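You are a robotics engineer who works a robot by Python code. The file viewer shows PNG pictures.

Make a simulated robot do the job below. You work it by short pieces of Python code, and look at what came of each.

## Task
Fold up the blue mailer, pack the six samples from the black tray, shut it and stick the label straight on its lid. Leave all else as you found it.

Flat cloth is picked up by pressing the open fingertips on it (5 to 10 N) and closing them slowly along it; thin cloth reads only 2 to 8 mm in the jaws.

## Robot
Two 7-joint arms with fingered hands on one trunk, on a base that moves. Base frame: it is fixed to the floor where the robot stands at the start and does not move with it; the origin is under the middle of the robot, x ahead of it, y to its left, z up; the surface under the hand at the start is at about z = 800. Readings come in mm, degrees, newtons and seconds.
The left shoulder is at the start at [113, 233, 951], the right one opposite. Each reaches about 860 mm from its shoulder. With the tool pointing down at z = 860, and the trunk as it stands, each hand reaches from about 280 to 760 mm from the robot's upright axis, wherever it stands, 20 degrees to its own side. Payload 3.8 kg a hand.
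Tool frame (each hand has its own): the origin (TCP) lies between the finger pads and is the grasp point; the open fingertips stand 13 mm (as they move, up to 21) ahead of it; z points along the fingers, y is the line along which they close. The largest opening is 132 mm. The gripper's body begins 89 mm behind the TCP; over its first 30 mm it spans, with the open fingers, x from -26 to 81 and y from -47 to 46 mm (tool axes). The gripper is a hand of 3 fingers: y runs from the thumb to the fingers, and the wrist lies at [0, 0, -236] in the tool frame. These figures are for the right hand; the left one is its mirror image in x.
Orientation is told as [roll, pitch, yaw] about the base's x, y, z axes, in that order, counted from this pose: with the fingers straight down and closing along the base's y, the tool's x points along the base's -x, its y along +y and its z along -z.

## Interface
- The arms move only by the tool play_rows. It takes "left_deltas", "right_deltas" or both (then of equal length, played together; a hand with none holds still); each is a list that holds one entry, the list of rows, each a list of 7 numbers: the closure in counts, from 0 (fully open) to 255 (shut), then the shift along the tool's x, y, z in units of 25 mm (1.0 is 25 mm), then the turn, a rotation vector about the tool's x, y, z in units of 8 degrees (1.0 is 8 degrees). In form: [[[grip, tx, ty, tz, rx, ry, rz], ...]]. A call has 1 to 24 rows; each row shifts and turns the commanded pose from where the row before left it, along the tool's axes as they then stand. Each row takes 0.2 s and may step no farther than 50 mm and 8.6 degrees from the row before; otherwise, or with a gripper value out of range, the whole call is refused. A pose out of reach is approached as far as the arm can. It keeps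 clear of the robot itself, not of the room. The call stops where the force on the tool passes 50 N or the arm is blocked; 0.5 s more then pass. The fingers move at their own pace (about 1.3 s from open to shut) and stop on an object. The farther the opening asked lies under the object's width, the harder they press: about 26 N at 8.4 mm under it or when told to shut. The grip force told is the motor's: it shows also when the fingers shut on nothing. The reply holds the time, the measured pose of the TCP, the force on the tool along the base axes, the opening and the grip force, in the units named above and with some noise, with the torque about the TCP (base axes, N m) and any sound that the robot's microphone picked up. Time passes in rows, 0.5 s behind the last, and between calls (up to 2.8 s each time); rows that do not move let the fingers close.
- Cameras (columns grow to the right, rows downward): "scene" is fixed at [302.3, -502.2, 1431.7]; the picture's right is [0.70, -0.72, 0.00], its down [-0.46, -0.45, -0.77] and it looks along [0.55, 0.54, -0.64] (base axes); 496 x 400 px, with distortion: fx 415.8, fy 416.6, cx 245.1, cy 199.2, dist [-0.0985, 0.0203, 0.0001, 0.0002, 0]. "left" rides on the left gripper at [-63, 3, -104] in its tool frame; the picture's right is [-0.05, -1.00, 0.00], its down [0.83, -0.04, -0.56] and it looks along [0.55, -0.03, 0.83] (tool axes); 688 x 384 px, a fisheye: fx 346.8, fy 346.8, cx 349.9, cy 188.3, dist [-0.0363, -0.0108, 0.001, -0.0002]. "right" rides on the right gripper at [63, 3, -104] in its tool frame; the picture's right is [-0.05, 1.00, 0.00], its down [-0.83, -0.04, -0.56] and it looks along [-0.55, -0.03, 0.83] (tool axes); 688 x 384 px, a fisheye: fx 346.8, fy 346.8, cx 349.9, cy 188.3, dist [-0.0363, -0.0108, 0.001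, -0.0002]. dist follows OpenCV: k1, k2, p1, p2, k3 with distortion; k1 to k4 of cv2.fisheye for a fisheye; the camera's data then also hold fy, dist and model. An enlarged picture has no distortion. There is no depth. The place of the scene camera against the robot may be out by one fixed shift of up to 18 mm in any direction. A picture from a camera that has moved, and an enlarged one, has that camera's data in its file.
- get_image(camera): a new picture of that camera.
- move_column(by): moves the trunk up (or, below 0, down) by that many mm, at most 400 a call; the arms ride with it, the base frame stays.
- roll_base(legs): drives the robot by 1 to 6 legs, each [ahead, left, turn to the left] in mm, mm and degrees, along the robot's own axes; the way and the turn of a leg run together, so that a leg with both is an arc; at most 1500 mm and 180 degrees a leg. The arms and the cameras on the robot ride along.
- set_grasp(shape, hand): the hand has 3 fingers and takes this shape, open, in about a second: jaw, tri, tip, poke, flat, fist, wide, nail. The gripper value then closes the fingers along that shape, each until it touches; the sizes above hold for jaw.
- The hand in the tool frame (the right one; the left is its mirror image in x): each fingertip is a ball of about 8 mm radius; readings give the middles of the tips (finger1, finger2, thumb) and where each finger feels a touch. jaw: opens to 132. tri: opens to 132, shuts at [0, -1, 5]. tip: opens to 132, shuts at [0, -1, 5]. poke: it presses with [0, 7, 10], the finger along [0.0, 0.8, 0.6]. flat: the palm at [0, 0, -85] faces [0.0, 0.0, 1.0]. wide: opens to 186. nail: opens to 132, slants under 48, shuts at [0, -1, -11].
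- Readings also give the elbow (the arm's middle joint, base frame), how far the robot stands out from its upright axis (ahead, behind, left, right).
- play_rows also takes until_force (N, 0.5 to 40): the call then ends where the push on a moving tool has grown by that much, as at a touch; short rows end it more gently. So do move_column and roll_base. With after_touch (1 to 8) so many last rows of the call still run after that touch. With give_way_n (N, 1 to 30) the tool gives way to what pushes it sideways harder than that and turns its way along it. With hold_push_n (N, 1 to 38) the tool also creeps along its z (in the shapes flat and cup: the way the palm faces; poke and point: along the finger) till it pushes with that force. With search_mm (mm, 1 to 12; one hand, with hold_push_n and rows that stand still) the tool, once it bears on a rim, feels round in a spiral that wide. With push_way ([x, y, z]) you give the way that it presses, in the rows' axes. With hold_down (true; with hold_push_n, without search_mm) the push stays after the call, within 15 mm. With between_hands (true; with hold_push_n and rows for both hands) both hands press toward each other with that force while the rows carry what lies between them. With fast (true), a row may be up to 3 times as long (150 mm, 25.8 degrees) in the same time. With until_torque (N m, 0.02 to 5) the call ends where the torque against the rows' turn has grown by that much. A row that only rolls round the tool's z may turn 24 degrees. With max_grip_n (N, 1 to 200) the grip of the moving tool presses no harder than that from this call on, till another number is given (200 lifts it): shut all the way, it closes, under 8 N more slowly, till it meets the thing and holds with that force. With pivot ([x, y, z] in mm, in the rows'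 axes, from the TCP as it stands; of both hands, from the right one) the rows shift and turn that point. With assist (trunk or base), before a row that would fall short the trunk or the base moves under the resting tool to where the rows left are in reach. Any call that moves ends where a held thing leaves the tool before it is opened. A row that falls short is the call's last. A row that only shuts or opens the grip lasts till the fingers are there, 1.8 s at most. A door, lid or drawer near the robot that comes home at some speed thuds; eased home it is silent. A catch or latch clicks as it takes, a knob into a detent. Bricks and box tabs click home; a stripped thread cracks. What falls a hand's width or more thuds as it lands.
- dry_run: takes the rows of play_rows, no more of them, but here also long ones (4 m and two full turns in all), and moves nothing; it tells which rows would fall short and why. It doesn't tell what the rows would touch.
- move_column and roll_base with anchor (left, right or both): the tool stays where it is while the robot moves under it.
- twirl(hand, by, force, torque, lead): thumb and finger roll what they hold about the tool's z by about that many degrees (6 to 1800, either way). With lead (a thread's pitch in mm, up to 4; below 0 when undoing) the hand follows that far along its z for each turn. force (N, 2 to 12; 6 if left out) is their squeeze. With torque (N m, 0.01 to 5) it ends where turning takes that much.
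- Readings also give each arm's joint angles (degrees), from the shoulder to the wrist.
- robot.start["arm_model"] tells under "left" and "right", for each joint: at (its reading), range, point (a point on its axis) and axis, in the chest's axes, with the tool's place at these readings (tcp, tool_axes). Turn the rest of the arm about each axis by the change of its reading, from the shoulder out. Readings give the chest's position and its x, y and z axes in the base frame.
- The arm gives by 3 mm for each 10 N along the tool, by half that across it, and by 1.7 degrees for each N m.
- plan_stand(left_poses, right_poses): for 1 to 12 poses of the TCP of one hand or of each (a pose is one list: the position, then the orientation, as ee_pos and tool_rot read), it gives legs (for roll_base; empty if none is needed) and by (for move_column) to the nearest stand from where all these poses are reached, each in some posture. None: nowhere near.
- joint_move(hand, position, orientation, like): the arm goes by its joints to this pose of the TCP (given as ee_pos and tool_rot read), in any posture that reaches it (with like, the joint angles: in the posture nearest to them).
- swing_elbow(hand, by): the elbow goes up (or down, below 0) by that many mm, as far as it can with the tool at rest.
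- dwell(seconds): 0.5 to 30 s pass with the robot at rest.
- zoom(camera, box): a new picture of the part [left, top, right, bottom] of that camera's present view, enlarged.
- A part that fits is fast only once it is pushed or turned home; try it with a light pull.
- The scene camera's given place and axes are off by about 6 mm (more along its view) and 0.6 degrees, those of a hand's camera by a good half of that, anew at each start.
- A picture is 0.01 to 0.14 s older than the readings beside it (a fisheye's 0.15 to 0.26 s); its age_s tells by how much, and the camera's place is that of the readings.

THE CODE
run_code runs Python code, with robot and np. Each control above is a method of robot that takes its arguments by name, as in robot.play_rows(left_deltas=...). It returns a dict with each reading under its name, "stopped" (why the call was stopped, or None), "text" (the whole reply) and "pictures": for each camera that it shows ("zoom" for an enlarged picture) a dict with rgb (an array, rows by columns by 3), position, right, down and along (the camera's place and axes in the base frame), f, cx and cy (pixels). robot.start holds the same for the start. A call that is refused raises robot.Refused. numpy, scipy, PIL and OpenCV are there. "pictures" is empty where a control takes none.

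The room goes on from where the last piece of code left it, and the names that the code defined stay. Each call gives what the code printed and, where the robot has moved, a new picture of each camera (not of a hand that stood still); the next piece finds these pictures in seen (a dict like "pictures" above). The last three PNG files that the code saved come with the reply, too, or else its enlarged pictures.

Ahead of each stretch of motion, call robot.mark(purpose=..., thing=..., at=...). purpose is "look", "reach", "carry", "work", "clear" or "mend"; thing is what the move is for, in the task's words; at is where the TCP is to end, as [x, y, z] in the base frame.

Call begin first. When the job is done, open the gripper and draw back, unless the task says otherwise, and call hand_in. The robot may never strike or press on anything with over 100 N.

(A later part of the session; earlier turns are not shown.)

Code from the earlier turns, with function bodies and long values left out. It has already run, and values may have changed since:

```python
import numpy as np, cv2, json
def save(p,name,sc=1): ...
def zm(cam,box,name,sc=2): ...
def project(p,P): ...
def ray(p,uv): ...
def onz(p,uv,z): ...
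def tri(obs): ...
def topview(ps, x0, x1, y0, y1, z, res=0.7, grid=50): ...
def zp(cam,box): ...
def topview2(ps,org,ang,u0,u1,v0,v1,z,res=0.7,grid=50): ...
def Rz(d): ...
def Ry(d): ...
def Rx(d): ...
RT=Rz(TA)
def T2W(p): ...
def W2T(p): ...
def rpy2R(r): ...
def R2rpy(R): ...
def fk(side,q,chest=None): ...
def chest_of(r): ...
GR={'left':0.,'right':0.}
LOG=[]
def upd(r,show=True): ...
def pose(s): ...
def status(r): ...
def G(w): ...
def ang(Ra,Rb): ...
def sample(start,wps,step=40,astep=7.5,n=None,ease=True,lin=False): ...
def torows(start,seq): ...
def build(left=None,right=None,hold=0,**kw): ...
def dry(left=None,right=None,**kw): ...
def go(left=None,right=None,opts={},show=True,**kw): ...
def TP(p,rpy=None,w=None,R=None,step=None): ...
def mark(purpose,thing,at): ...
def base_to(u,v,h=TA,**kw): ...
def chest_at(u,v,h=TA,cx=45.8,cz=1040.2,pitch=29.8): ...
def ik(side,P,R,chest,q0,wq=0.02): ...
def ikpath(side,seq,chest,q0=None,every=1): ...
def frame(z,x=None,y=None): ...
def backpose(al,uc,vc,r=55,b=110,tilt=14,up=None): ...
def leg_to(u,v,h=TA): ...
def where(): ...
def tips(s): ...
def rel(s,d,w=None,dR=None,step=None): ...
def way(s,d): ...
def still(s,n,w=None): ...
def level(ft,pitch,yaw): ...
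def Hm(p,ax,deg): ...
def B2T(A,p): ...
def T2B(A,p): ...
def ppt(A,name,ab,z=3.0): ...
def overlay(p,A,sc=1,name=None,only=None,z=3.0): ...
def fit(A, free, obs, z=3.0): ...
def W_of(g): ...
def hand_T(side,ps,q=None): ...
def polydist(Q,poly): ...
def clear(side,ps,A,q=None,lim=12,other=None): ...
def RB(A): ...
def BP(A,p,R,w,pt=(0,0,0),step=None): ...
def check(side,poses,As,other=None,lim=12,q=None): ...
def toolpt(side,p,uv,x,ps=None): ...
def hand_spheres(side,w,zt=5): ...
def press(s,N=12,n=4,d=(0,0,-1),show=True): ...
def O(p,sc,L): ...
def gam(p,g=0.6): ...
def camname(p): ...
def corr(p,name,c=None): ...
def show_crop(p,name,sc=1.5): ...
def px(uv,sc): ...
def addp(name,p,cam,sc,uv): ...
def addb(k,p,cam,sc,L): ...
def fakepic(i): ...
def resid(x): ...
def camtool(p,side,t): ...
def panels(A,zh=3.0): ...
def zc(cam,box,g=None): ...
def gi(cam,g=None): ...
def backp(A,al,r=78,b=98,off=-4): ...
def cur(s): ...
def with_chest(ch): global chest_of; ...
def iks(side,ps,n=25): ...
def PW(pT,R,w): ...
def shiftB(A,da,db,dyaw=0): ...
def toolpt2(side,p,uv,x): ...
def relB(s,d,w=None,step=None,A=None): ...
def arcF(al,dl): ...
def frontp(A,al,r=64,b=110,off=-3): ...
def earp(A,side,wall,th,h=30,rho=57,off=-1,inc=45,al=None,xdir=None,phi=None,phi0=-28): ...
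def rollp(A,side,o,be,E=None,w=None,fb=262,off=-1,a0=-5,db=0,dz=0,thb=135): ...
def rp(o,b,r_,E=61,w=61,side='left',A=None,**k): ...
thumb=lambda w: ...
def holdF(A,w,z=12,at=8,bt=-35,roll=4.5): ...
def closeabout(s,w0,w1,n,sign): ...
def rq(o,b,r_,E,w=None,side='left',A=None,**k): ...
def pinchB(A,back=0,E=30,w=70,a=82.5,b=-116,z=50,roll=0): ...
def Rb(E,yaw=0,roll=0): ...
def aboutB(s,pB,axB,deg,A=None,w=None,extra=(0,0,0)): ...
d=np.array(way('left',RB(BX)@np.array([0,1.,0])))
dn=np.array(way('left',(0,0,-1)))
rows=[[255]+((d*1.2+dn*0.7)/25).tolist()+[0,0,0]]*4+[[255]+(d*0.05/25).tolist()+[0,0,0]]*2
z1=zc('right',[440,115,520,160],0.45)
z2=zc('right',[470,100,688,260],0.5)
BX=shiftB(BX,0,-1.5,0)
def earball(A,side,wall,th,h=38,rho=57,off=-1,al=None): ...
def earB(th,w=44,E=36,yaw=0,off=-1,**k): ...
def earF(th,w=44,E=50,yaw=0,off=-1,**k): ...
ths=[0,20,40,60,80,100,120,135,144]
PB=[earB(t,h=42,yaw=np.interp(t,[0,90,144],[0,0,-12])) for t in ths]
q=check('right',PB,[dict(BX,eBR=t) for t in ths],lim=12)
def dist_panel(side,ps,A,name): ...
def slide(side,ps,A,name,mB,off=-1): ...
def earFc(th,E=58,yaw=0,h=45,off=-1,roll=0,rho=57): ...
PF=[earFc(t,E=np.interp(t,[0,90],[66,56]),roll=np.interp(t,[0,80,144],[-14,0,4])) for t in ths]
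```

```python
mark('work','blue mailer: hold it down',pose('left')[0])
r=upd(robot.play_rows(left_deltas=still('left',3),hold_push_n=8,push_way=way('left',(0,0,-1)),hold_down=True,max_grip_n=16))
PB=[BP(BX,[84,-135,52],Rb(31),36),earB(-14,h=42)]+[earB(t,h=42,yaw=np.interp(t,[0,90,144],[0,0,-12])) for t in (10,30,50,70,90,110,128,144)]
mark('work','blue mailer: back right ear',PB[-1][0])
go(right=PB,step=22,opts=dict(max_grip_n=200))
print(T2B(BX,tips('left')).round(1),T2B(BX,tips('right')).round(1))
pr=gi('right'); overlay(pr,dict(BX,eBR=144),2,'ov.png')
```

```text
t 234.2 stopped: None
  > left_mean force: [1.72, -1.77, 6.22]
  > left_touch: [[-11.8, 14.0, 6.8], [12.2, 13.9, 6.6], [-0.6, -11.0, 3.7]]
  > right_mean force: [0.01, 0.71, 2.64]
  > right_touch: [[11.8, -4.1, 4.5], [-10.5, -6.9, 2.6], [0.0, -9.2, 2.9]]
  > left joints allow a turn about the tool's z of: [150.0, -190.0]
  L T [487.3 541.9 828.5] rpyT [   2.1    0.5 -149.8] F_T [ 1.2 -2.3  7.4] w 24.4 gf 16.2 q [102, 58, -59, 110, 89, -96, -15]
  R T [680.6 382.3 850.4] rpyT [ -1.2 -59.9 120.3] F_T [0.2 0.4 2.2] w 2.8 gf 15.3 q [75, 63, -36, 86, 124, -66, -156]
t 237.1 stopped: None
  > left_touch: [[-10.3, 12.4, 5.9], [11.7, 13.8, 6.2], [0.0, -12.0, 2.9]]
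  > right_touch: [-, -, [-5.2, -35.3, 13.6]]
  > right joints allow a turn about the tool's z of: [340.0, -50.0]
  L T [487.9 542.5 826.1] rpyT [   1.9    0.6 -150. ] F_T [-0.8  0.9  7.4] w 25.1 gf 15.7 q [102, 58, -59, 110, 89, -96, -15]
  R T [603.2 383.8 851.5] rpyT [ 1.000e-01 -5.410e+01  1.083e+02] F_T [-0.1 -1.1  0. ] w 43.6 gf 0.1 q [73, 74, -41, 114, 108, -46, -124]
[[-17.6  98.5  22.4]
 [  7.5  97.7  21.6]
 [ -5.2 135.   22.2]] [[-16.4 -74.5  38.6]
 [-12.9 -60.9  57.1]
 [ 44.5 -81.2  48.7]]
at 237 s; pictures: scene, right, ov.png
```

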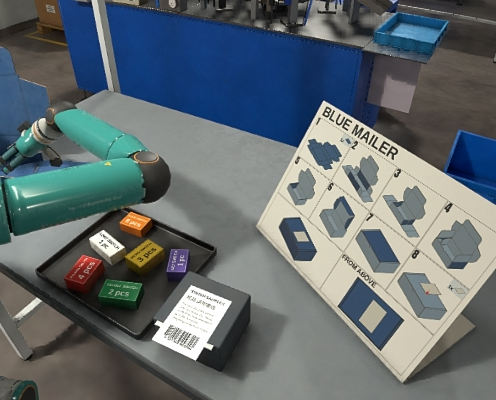

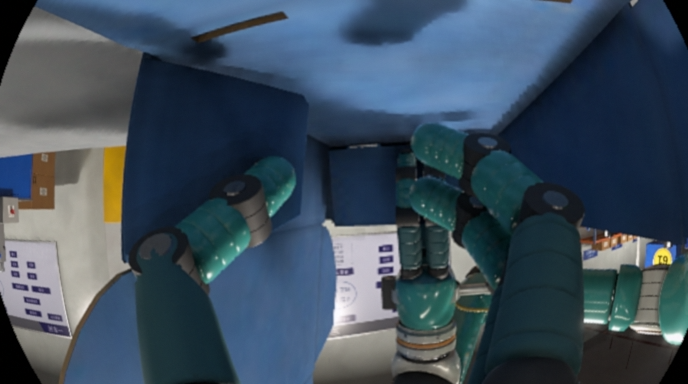

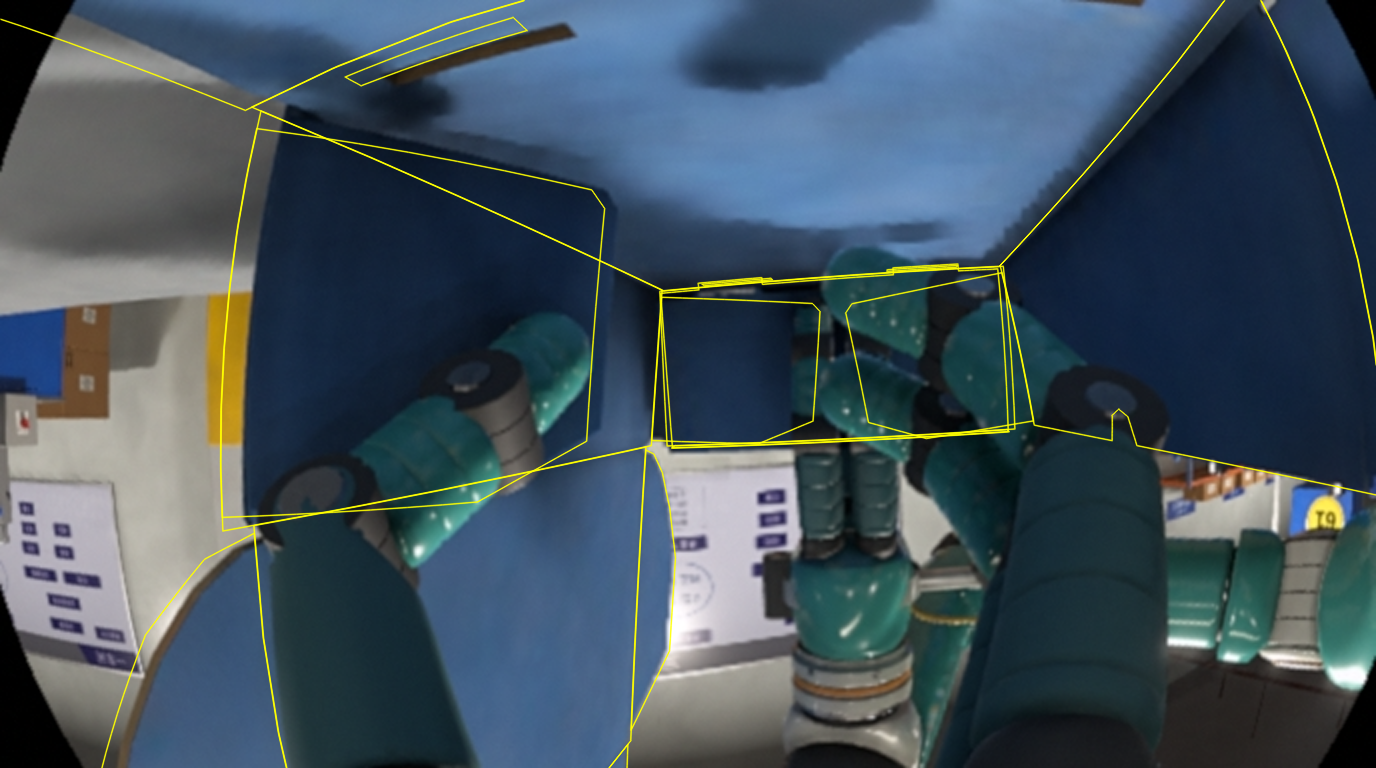

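```python
obs=O(pr,2,[('base',(59.6,-118.5),(388,80)),('base',(26.8,-118.5),(571,29)),('base',(81,-124),(284,103)),('base',(-81,-123),(1266,4)),('base',(81,122),(655,290)),('base',(-81,122),(994,264)),('eBR',(88,-198.7),(612,205)),('B',(156.5,-122),(246,527))])
A=fit(dict(BX,eBR=144),['u','v','yaw','eBR','B'],obs)
BX.update(u=A['u'],v=A['v'],yaw=A['yaw'],eBR=80)
def earFo(th,w,E=52,h=45,off=-1,rho=57,roll=0,yaw=0):
    p,m=earball(BX,'right','F',th,off=off,h=h,rho=rho); ps=BP(BX,p,Rb(E,yaw,roll),w,pt=(0,w/2+6,4))
    return slide('right',ps,dict(BX,eFR=th),'eFR',m,off)
c=T2B(BX,W2T(pose('right')[0]))
PF=[BP(BX,c+[-8,-10,48],Rb(44,-8),44),BP(BX,[-45,-150,108],Rb(50),44),earF(-14,h=80,E=52),earF(-14,h=48,E=52),earF(10,h=45,E=52),earF(30,h=45,E=52)]+[earFo(t,w,E=54) for t,w in((50,28),(70,10),(90,0),(110,0),(128,0),(144,0))]
As=[dict(BX,eBR=144),BX,BX,BX]+[dict(BX,eFR=t) for t in (10,30,50,70,90,110,128,144)]
check('right',PF,As,lim=12)
r=dry(right=PF,step=25)
```

```text
{'u': 547.9, 'v': 446.9, 'yaw': 28.3, 'eBR': 148.0, 'B': 83.7} res [0.9 0.9 1.1 1.3 1.4 2.2 1.2 1.4]
0 [ 11. -92.  99.]  [84, 76, -42, 115, 109, -58, -117] []
1 [ -45. -150.  108.]  [80, 87, -36, 121, 120, -65, -127] []
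2 [ -87. -174.   85.]  [73, 97, -36, 129, 123, -59, -132] []
3 [ -82. -174.   54.]  [70, 95, -38, 128, 119, -56, -133] ['eFR/f-tip 10', 'eFR/f- 9']
4 [ -58. -190.   46.]  [69, 94, -39, 123, 120, -58, -138] ['eFR/f-tip -2', 'eFR/f- -1']
5 [ -38. -189.   47.]  [72, 90, -40, 118, 119, -61, -138] ['eFR/f-tip -1', 'eFR/f- 3']
6 [ -35. -174.   56.]  [77, 87, -41, 119, 115, -64, -132] ['eFR/f-tip -1', 'eFR/f- 7']
7 [ -30. -162.   58.]  [79, 85, -42, 118, 113, -65, -130] ['eFR/f-tip -1', 'eFR/f- 10']
8 [ -25. -143.   59.]  [82, 81, -43, 118, 111, -66, -126] ['eFR/f-tip -1', 'eFR/f- 8']
9 [ -23. -120.   59.]  [84, 77, -45, 118, 108, -66, -122] ['eFR/f-tip -1', 'eFR/f- 4', 'eBR/th 7']
10 [ -29. -100.   59.]  [86, 75, -46, 119, 105, -66, -118] ['eFR/f-tip -1', 'eFR/f- 0']
11 [-37. -87.  57.]  [87, 73, -47, 121, 103, -65, -115] ['F/f+ 10', 'eFR/f-tip 0', 'eFR/f- -1']
dry 17 rows: every row is in reach
right fingertips at the last pose, as now bent (base frame): [[442.0, 448.0, 847.0], [429.0, 462.0, 861.0], [482.0, 496.0, 855.0]]
at 237 s; pictures: scene
```

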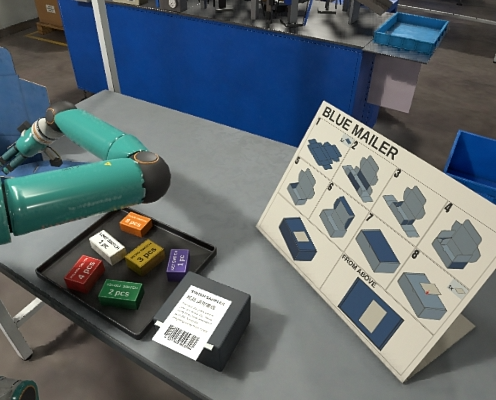

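```python
mark('work','blue mailer: front right ear',PF[-1][0])
go(right=PF,step=24)
print(T2B(BX,tips('left')).round(1),T2B(BX,tips('right')).round(1))
pr=gi('right'); overlay(pr,dict(BX,eFR=144),2,'ov.png')
```

```text
t 241.0 stopped: None
  > left_touch: [[-12.0, 13.7, 6.1], [11.3, 9.3, 5.3], [0.5, -11.2, 2.7]]
  > right joints allow a turn about the tool's z of: [290.0, -60.0]
  L T [488.3 543.7 826.6] rpyT [   2.     0.3 -149.2] F_T [0.  0.9 8.3] w 23.2 gf 15.7 q [102, 58, -59, 110, 89, -96, -15]
  R T [556.5 352.1 859.3] rpyT [ -0.2 -35.9 118.7] F_T [ 0.9  0.1 -0.1] w 23.3 gf 0.0 q [86, 73, -45, 121, 103, -66, -115]
[[-17.8  94.3  23. ]
 [  6.5  98.7  22.2]
 [ -6.7 130.8  22.8]] [[-60.5 -94.5  47.2]
 [-68.7 -75.   61.4]
 [-25.2 -86.   55.7]]
at 241 s; pictures: scene, right, ov.png
```

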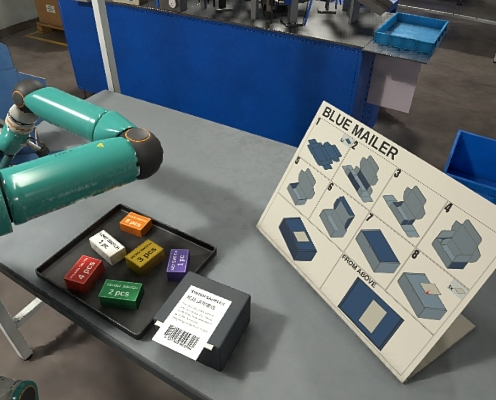

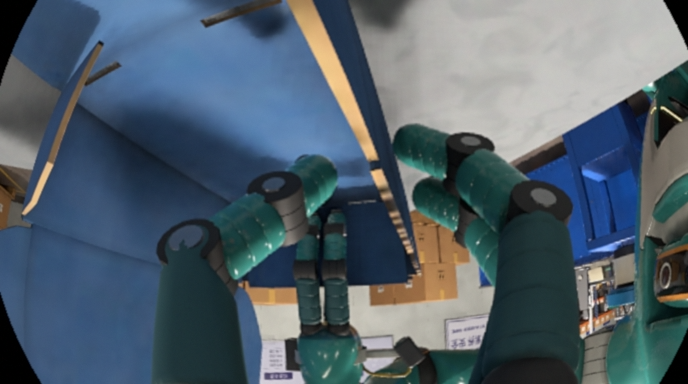

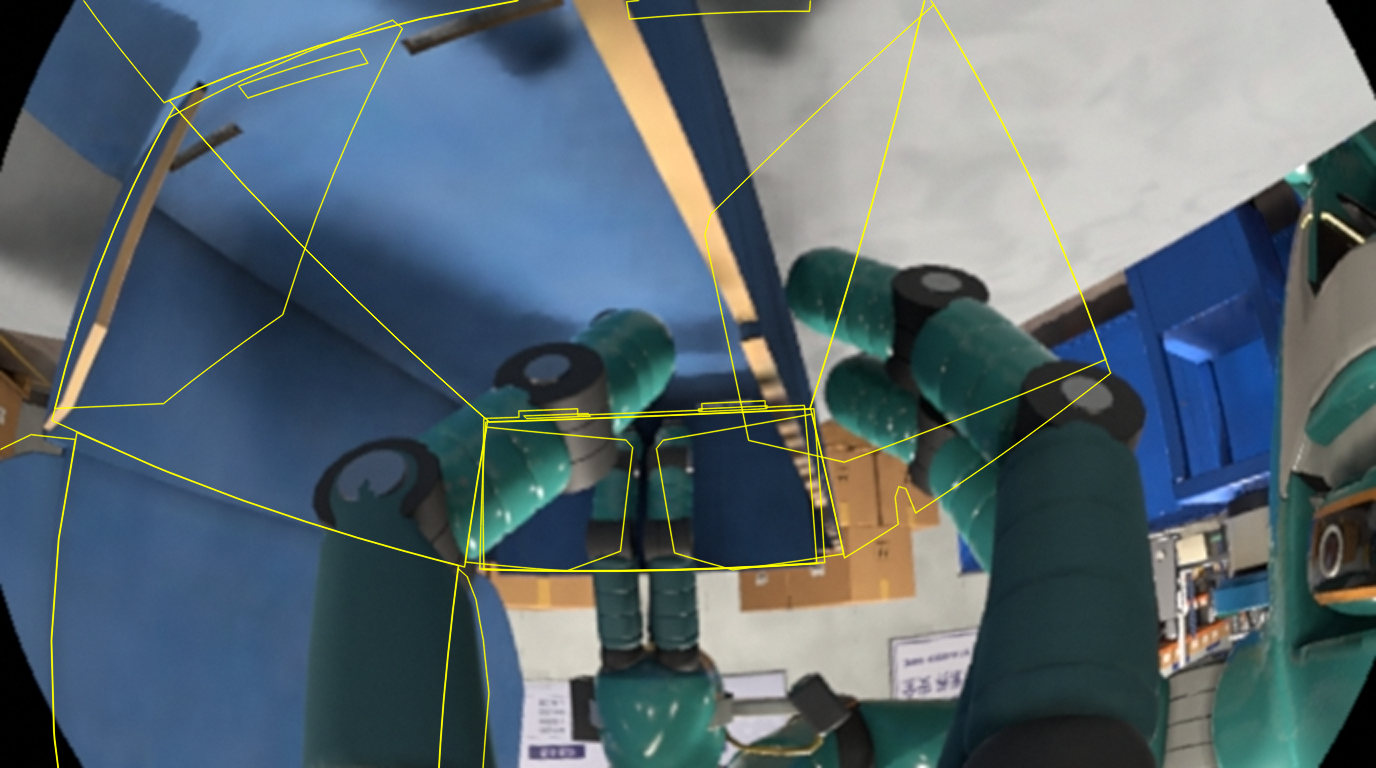

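```python
print([l for l in LOG[-1]['text'].split('\n') if l.startswith('right')])
z1=zc('right',[0,0,300,260],0.6); save(z1,'z1.png')
z2=zc('right',[220,140,440,310],0.5); save(z2,'z2.png')
pl=gi('left'); save(pl,'l.png',2)
```

```text
['right_ee_pos: [458.9, 472.3, 859.3]', 'right_tool_rot: [-0.2, -35.9, 132.2]', 'right_contact_force: [0.9, 0.3, -0.1]', 'right_torque: [0.02, -0.01, -0.03]', 'right_gripper_width: 23.3', 'right_finger_force: 0.0', 'right_shape: jaw', 'right_fingertips: [[12.2, 23.2, 5.1], [-11.9, 31.2, 5.1], [0.5, -12.2, 3.2]]', 'right_joint angles: [85.5, 72.9, -45.2, 120.7, 102.8, -66.1, -114.9]', 'right_elbow: [617.9, 82.0, 1003.0]', "right joints allow a turn about the tool's z of: [290.0, -60.0]"]
at 242 s; pictures: z1.png, z2.png, l.png
```

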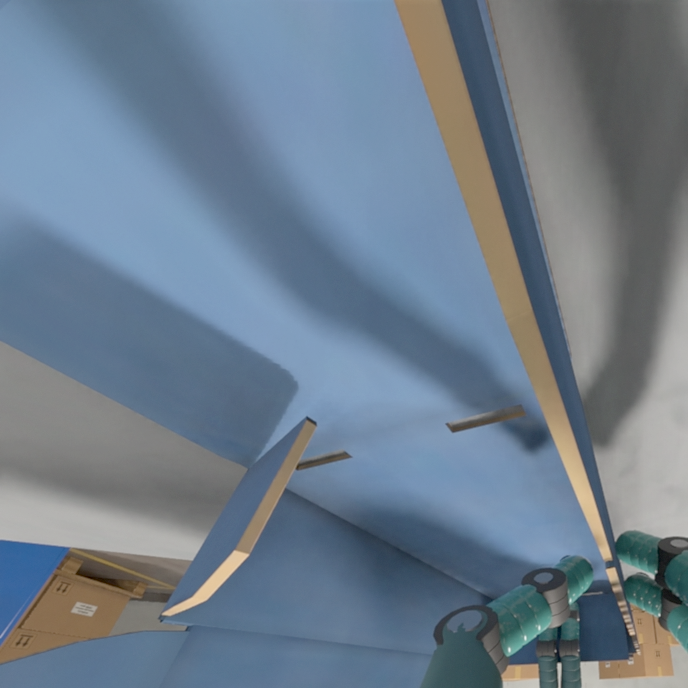

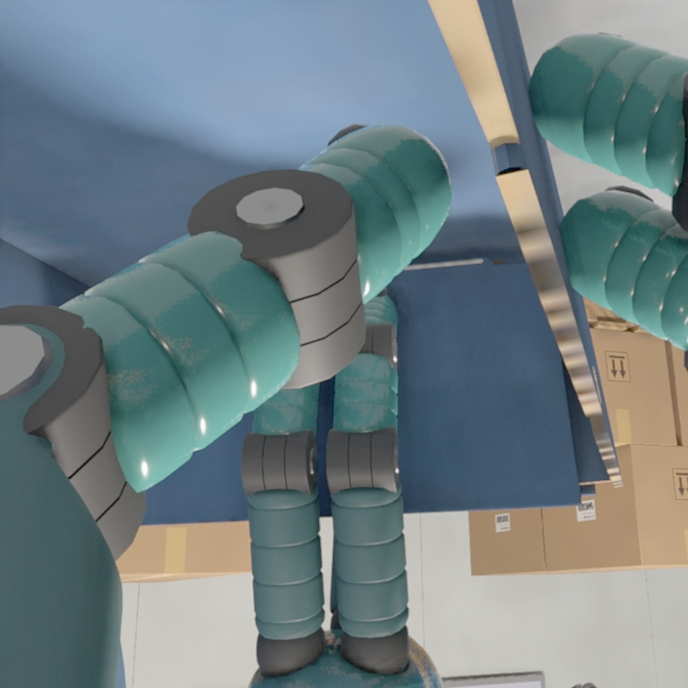

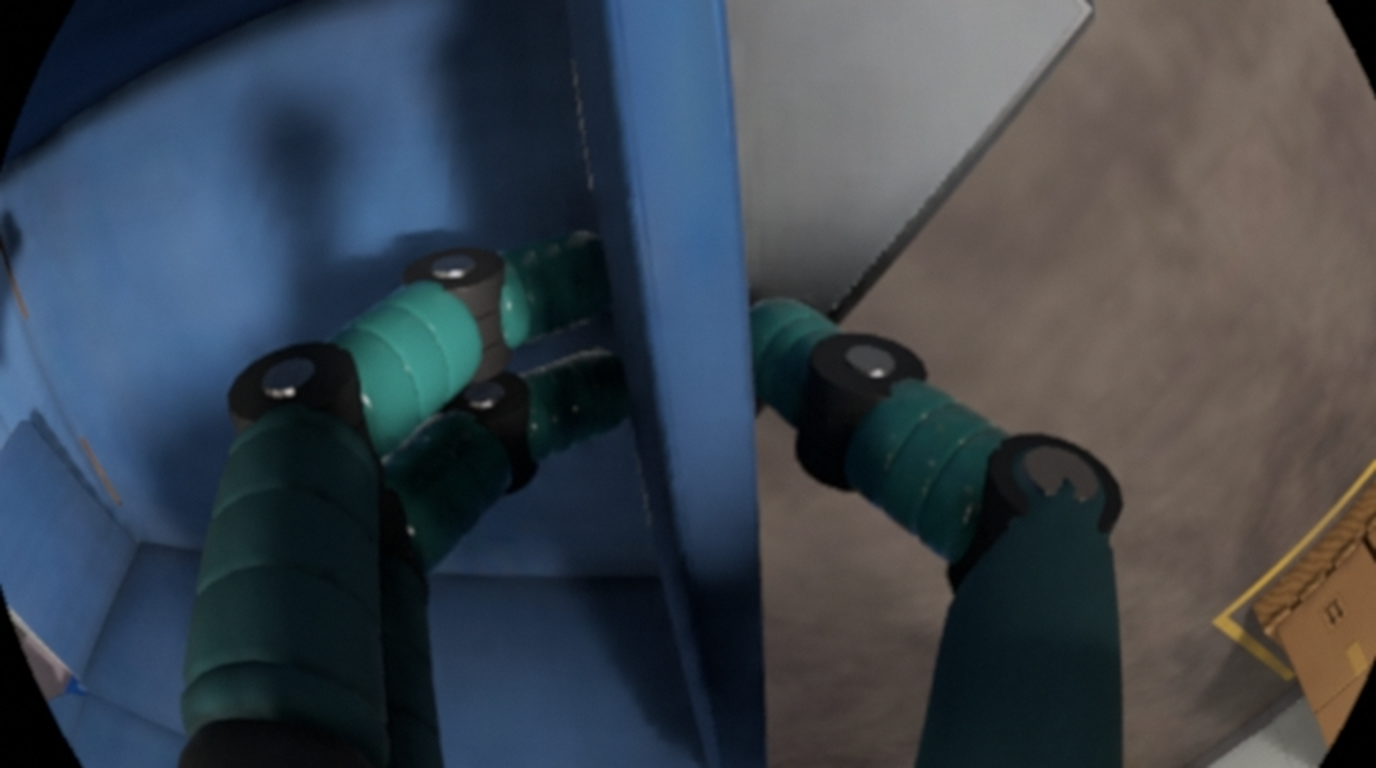

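```python
obs=O(z1,1,[('base',(26.8,-118.5),(350,455)),('base',(-26.8,-118.5),(449,429)),('base',(-59.6,-118.5),(523,411)),('eBR',(88,-198.7),(316,424)),('eBR',(138.5,-198.7),(251,555))])+O(z2,1,[('F',(-156,122),(608,482)),('F',(-156,-122),(497,175))])+O(pl,2,[('base',(81,-122),(140,541)),('base',(59.6,-118.5),(118,502)),('base',(26.8,-118.5),(85,440)),('base',(-26.8,-118.5),(22,315))])
A=fit(dict(BX,yaw=38),['u','v','yaw','eBR','F'],obs)
overlay(pr,dict(A,eFR=0),2,'ov.png')
print(T2B(A,tips('left')).round(1),T2B(A,tips('right')).round(1))
```

```text
{'u': 568.6, 'v': 456.1, 'yaw': 37.6, 'eBR': 78.1, 'F': 83.5} res [3.9 1.8 1.5 2.8 4.1 2.8 2.  4.  3.9 4.2 5.3]
[[-24.4 101.3  23. ]
 [  0.4 101.7  22.2]
 [ -7.5 135.5  22.8]] [[ -97.   -78.2   47.2]
 [-101.9  -57.6   61.4]
 [ -60.8  -75.4   55.7]]
at 242 s; pictures: ov.png
```

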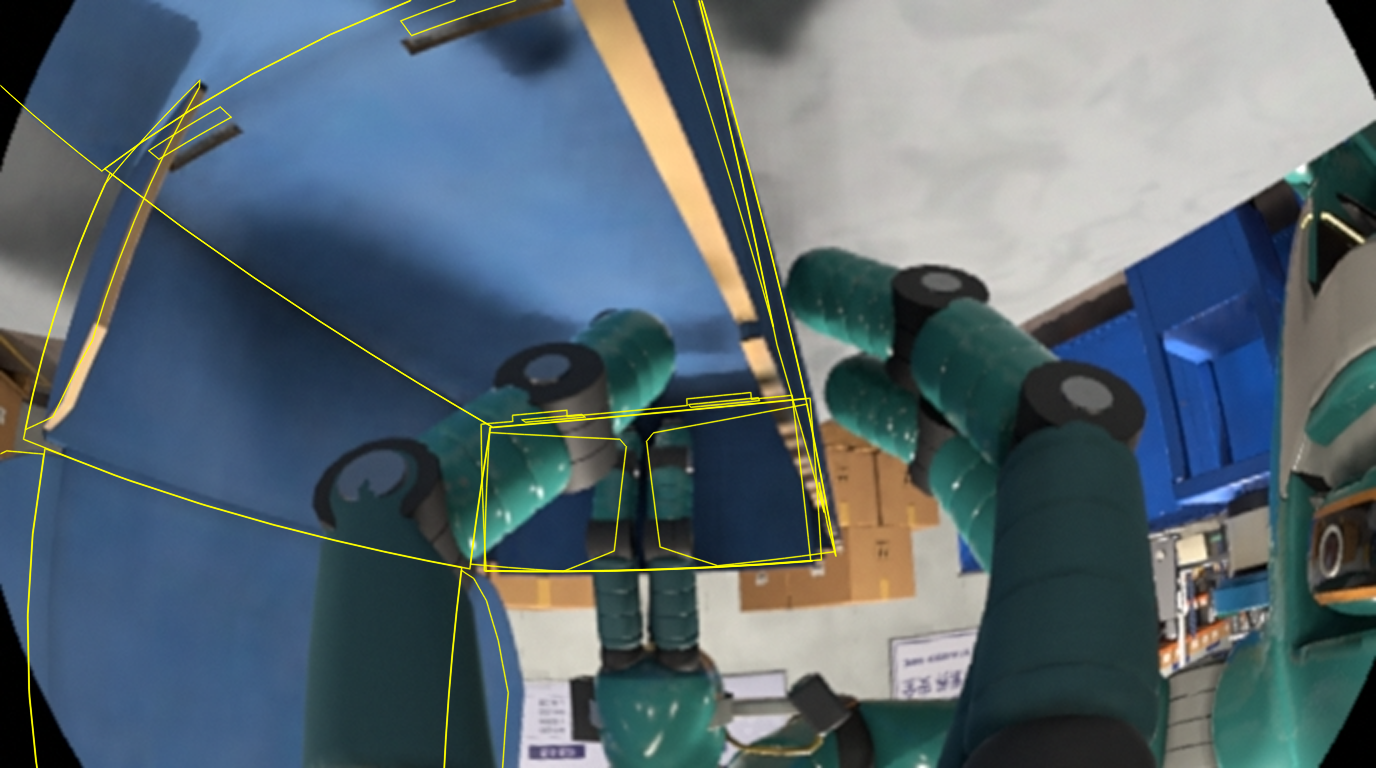

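```python
pr=gi('right')
obs=O(pr,2,[('base',(26.8,-118.5),(238,130)),('base',(-26.8,-118.5),(406,47)),('base',(-59.6,-118.5),(562,0)),('eBR',(88,-198.7),(203,88)),('eBR',(138.5,-198.7),(104,328)),('F',(-156,-122),(742,340)),('F',(-156,122),(826,553)),('B',(156.5,-122),(50,428)),('B',(156.5,122),(470,566))])
A=fit(dict(A),['u','v','yaw','eBR','F','B'],obs)
overlay(pr,dict(A,eFR=10),2,'ov.png')
print(T2B(A,tips('left')).round(1),T2B(A,tips('right')).round(1))
print((RB(A).T@RT.T@pose('left')[1]).round(2), T2B(A,W2T(pose('left')[0])))
```

```text
{'u': 568.3, 'v': 459.0, 'yaw': 37.3, 'eBR': 75.7, 'F': 84.5, 'B': 85.4} res [1.8 1.  0.6 0.3 0.6 3.7 2.7 7.  3.4]
[[-26.4  98.6  23. ]
 [ -1.7  99.2  22.2]
 [ -9.7 133.   22.8]] [[ -98.1  -81.2   47.2]
 [-103.1  -60.6   61.4]
 [ -61.9  -78.2   55.7]]
[[ 0.99 -0.11  0.  ]
 [-0.11 -0.99 -0.04]
 [ 0.01  0.03 -1.  ]] [-12.2764376  115.86292536  25.9       ]
at 242 s; pictures: ov.png
```

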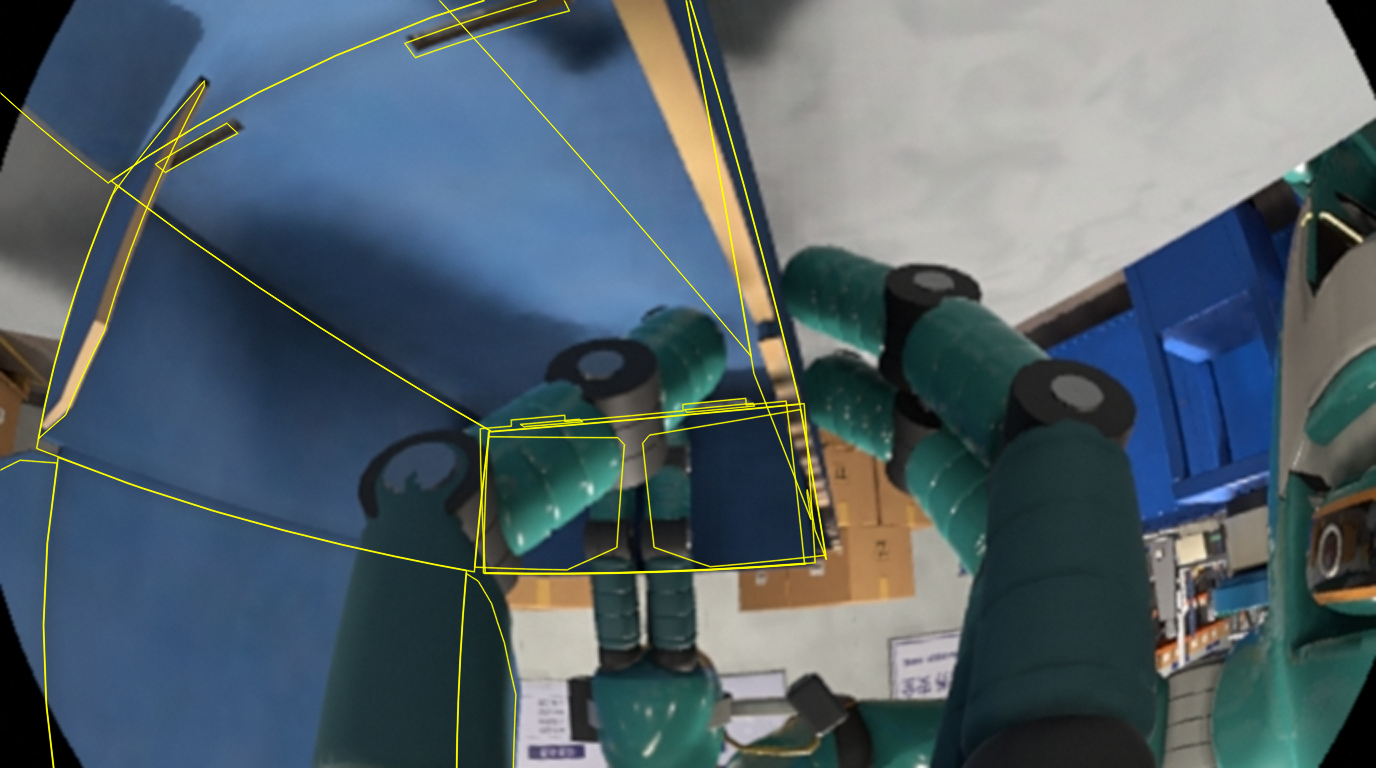

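```python
BX.update(u=568.4,v=458.0,yaw=37.4,F=83,B=84.5,eBR=77,eFR=0)
upd(robot.dwell(seconds=0.5),False) if False else None
def holdF2(A,w,z=12,at=8,bt=-35,roll=6,pitch=-20): return BP(A,[at,bt,z],Rz(90)@Rx(roll)@rpy2R([0,pitch,0]),w,pt=thumb(w))
cR=T2B(BX,W2T(pose('right')[0]))
PR=[BP(BX,cR+[2,8,0],Rb(58,-4,2),45),BP(BX,[-62,-50,40],Rb(66,0,5),90),holdF2(BX,112,z=14,at=10)]
check('right',sample(cur('right'),PR,step=20),BX,lim=10,other=hand_T('left',(*pose('left'),G(24))))
print(clear('right',holdF2(BX,100,at=10,z=11),dict(BX,F=89)))
cl=T2B(BX,W2T(pose('left')[0]))
PL=[aboutB('left',cl,[0,0,1],6.3,extra=(0,0,0.5))]
mark('mend','blue mailer: square up on the left wall',PL[-1][0])
sq=sample(cur('left'),PL,n=3); upd(robot.play_rows(left_deltas=[torows(cur('left'),sq)],max_grip_n=6))
mark('reach','blue mailer: front wall and base',PR[-1][0])
go(right=PR,step=22)
print(T2B(BX,tips('left')).round(1),T2B(BX,tips('right')).round(1))
pr=gi('right'); overlay(pr,BX,2,'ov.png')
```

```text
0 [-74. -75.  59.]  [87, 72, -46, 119, 103, -69, -116] ['F/f-tip -10', 'F/f- -8']
1 [-72. -68.  59.]  [91, 68, -48, 116, 104, -73, -117] ['F/f-tip 1', 'F/f+ 1']
2 [-65. -56.  46.]  [95, 62, -52, 111, 102, -79, -117] ['F/f- 6']
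3 [-58. -43.  32.]  [98, 57, -56, 107, 100, -83, -116] ['F/f+ 4']
4 [-54. -37.  25.]  [100, 55, -57, 105, 99, -84, -115] ['base/thtip 3', 'F/f+ -3', 'table/thtip 6']
['base/thtip -0', 'F/f-tip 10', 'F/f+ -5', 'table/thtip 3']
t 243.3 stopped: None
  > left_touch: [[-11.9, 13.1, 5.4], [10.8, 11.9, 5.9], [-0.2, -10.9, 3.2]]
  > right_touch: [[10.1, 8.7, 4.2], [-13.1, 14.8, 3.8], [0.8, 7.2, 0.0]]
  > left joints allow a turn about the tool's z of: [160.0, -180.0]
  L T [489.  541.9 827.5] rpyT [   2.     0.3 -143.3] F_T [2.6 0.4 4.2] w 24.0 gf 6.2 q [102, 58, -59, 110, 89, -96, -9]
  R T [556.9 353.1 859.3] rpyT [  0.  -35.9 118.8] F_T [-1.1 -0.3  0.8] w 8.0 gf 25.8 q [86, 73, -45, 120, 103, -66, -115]
t 244.8 stopped: None
  > left_touch: [[-12.5, 13.4, 6.0], [10.4, 10.2, 6.1], [0.9, -12.0, 3.4]]
  > right joints allow a turn about the tool's z of: [290.0, -50.0]
  L T [489.6 544.3 826.2] rpyT [   1.9    0.2 -143.1] F_T [0.1 1.4 2.9] w 23.7 gf 6.2 q [102, 58, -59, 110, 89, -96, -9]
  R T [547.8 397.2 823.9] rpyT [  6.2 -19.7 124.7] F_T [-0.6 -0.2 -1.4] w 86.9 gf 0.1 q [99, 54, -57, 106, 98, -84, -115]
[[-22.2  97.7  20.3]
 [  2.4  99.1  21.2]
 [ -9.7 134.3  21.4]] [[-106.5  -44.7   20.5]
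 [-110.2  -22.1   27.5]
 [  -7.   -34.5   14.3]]
at 245 s; pictures: scene, right, left, ov.png
```

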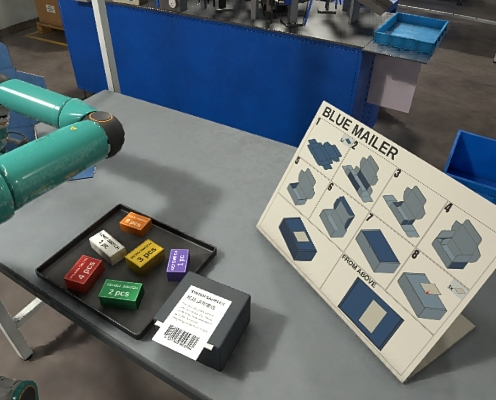

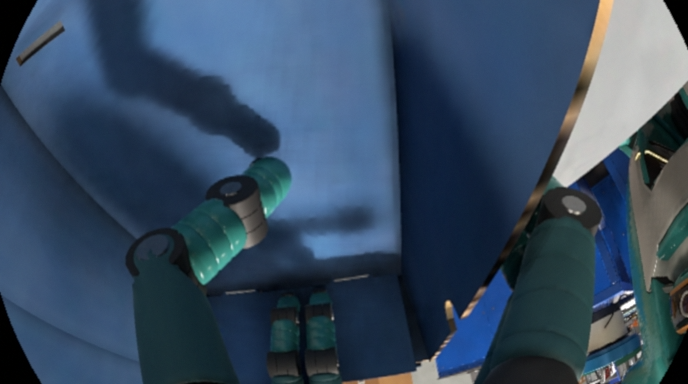

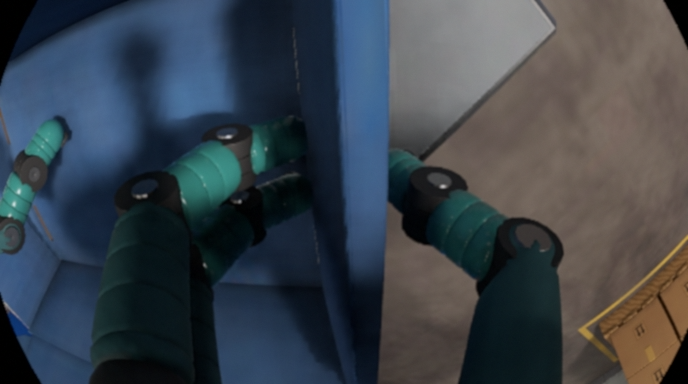

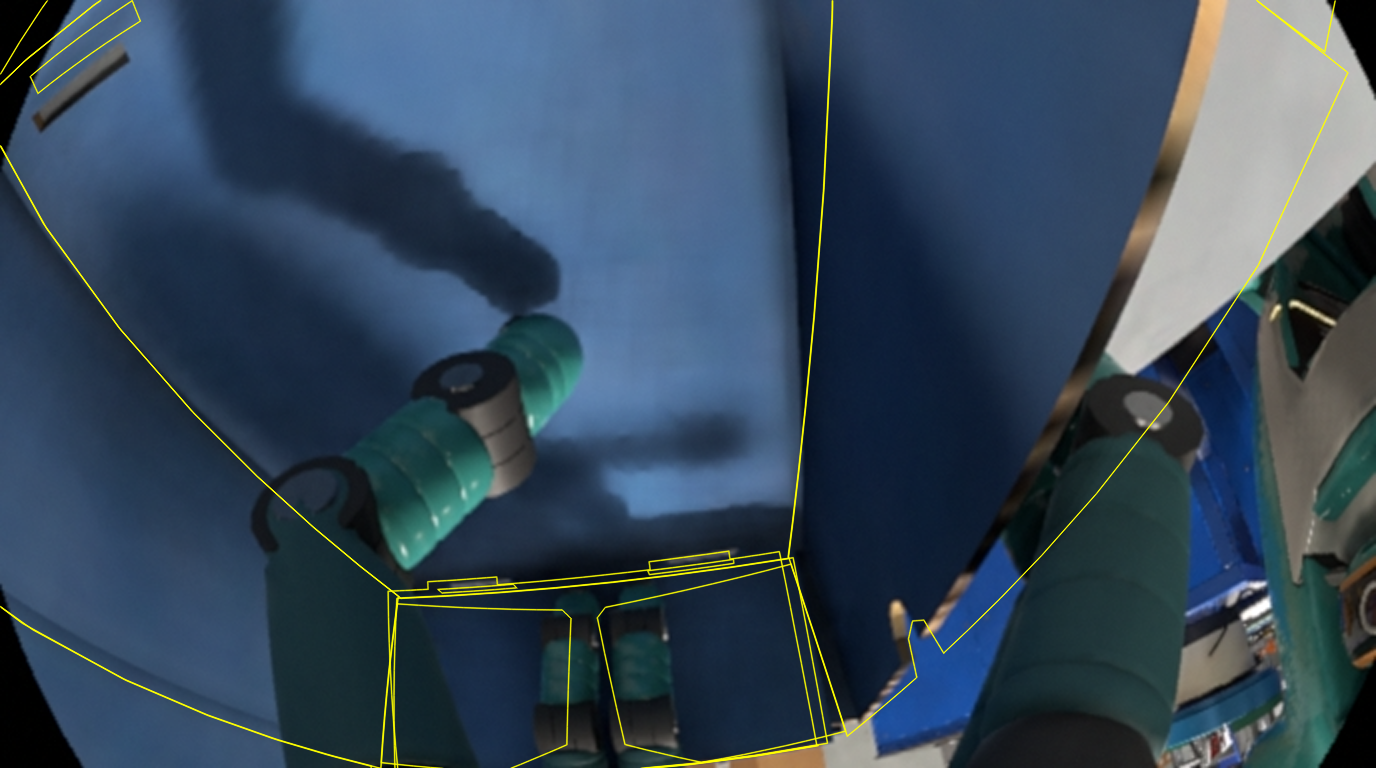

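```python
pr=gi('right'); save(pr,'r.png',2)
z1=zc('right',[190,220,460,384],0.5); save(z1,'z1.png')
pl=gi('left'); save(pl,'l.png',2)
```

```text
at 245 s; pictures: r.png, z1.png, l.png
```

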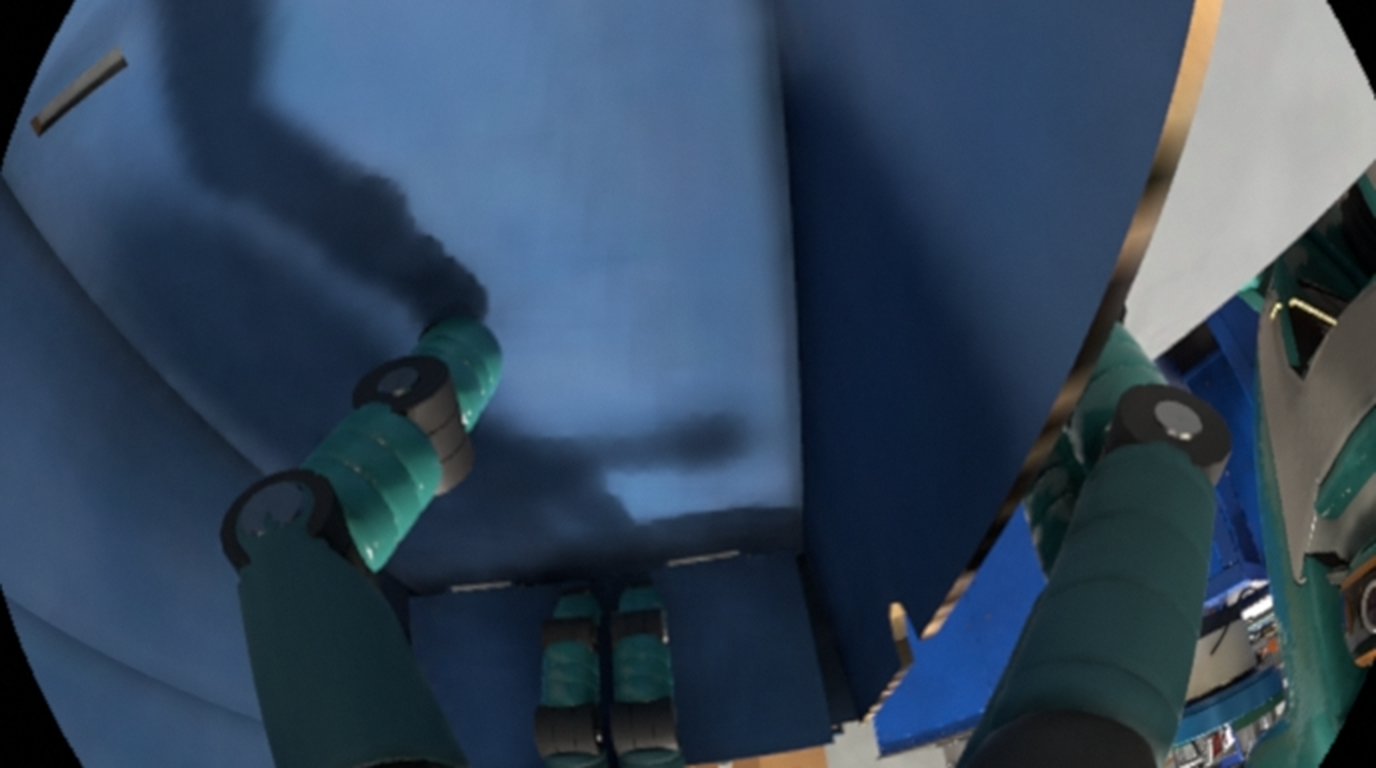

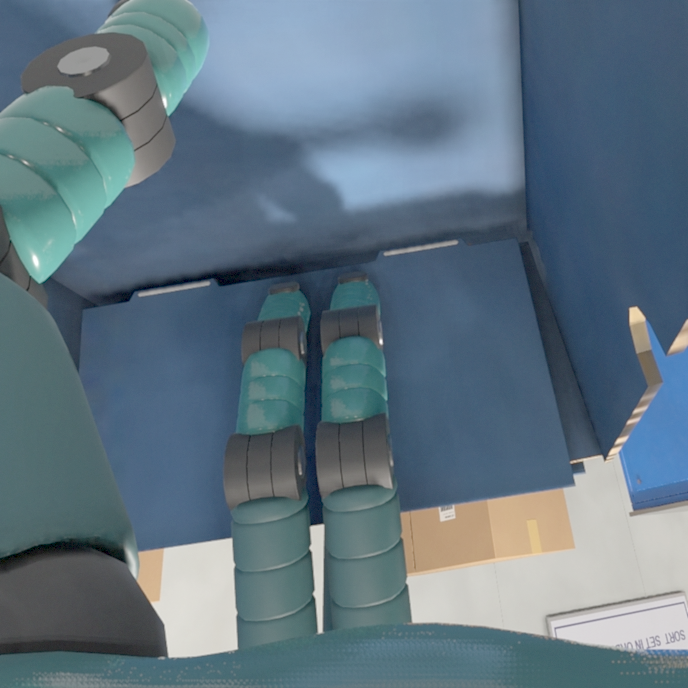

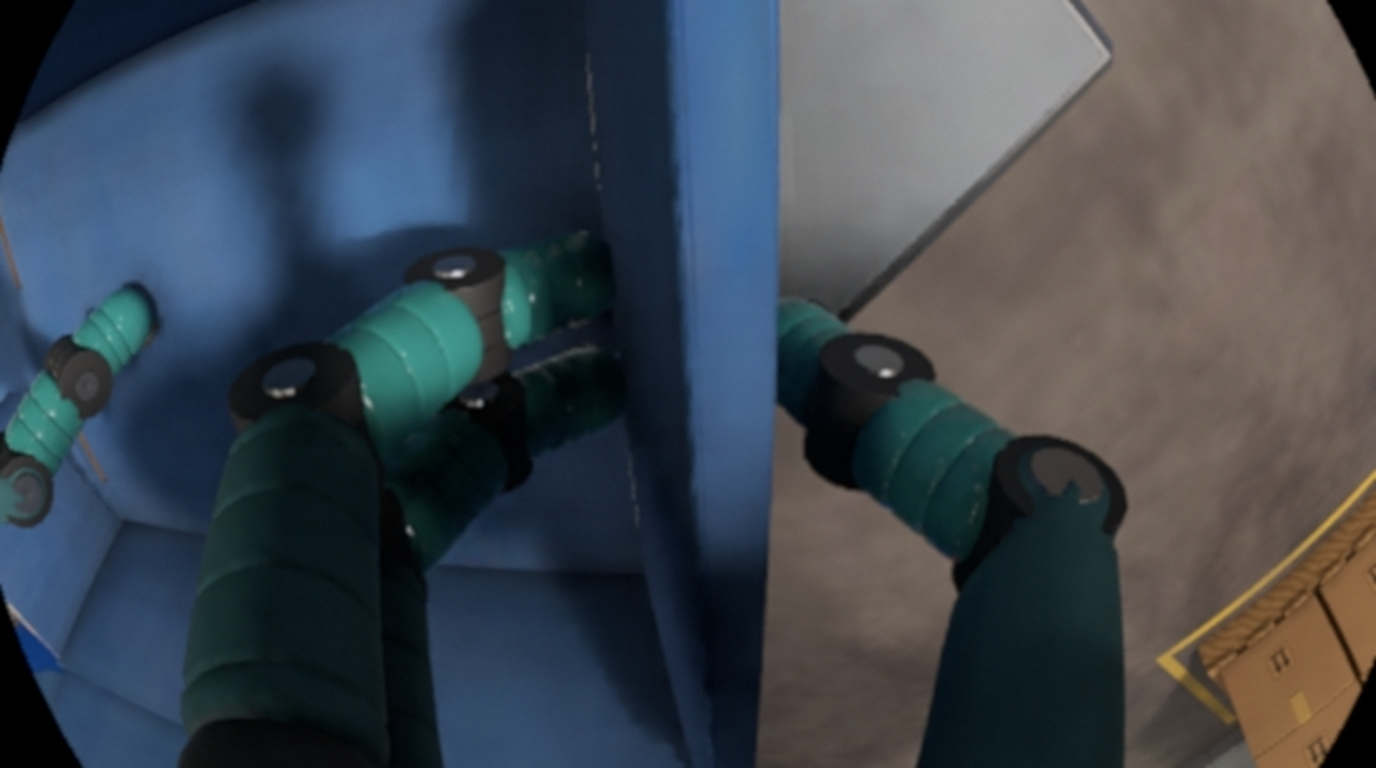

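```python
obs=O(pr,2,[('base',(59.6,-118.5),(35,127)),('base',(26.8,-118.5),(122,57)),('F',(-156,122),(866,716)),('F',(-146,0),(895,602)),('F',(-156,-11),(924,636))])+O(z1,1,[('F',(-156,122),(605,457)),('base',(-81,122),(528,232))])
A=fit(dict(BX,yaw=41),['u','v','yaw','F'],obs)
obs2=O(pl,2,[('base',(81,-122),(122,521)),('base',(59.6,-118.5),(104,480)),('base',(-26.8,-118.5),(18,287))])
A2=fit(dict(A),['u','v','yaw','F'],obs+obs2)
overlay(pr,A,2,'ov.png'); overlay(pl,A,2,'ov2.png')
print(T2B(A,tips('left')).round(1),T2B(A,W2T(pose('right')[0])))
for w in (112,100,92): print(w,clear('right',(*pose('right'),G(w)),A,lim=20))
```

```text
{'u': 567.2, 'v': 460.9, 'yaw': 41.6, 'F': 84.0} res [2.4 2.3 5.5 3.7 3.2 3.7 2.5]
{'u': 569.5, 'v': 460.1, 'yaw': 41.9, 'F': 83.7} res [4.5 4.7 5.2 3.  2.6 3.4 1.6 4.8 3.7 3.7]
[[-16.   96.1  20.3]
 [  8.6  95.7  21.2]
 [ -0.8 131.7  21.4]] [-56.82761923 -34.72580875  23.2       ]
112 ['base/thtip 1', 'F/f+ 2', 'eFR/cam 18', 'table/thtip 4']
100 ['base/thtip 2', 'F/f-tip 15', 'F/f+ 1', 'eFR/cam 18', 'table/thtip 5']
92 ['base/thtip 2', 'F/f-tip 11', 'F/f+ -0', 'eFR/cam 18', 'table/thtip 5']
at 245 s; pictures: ov.png, ov2.png
```

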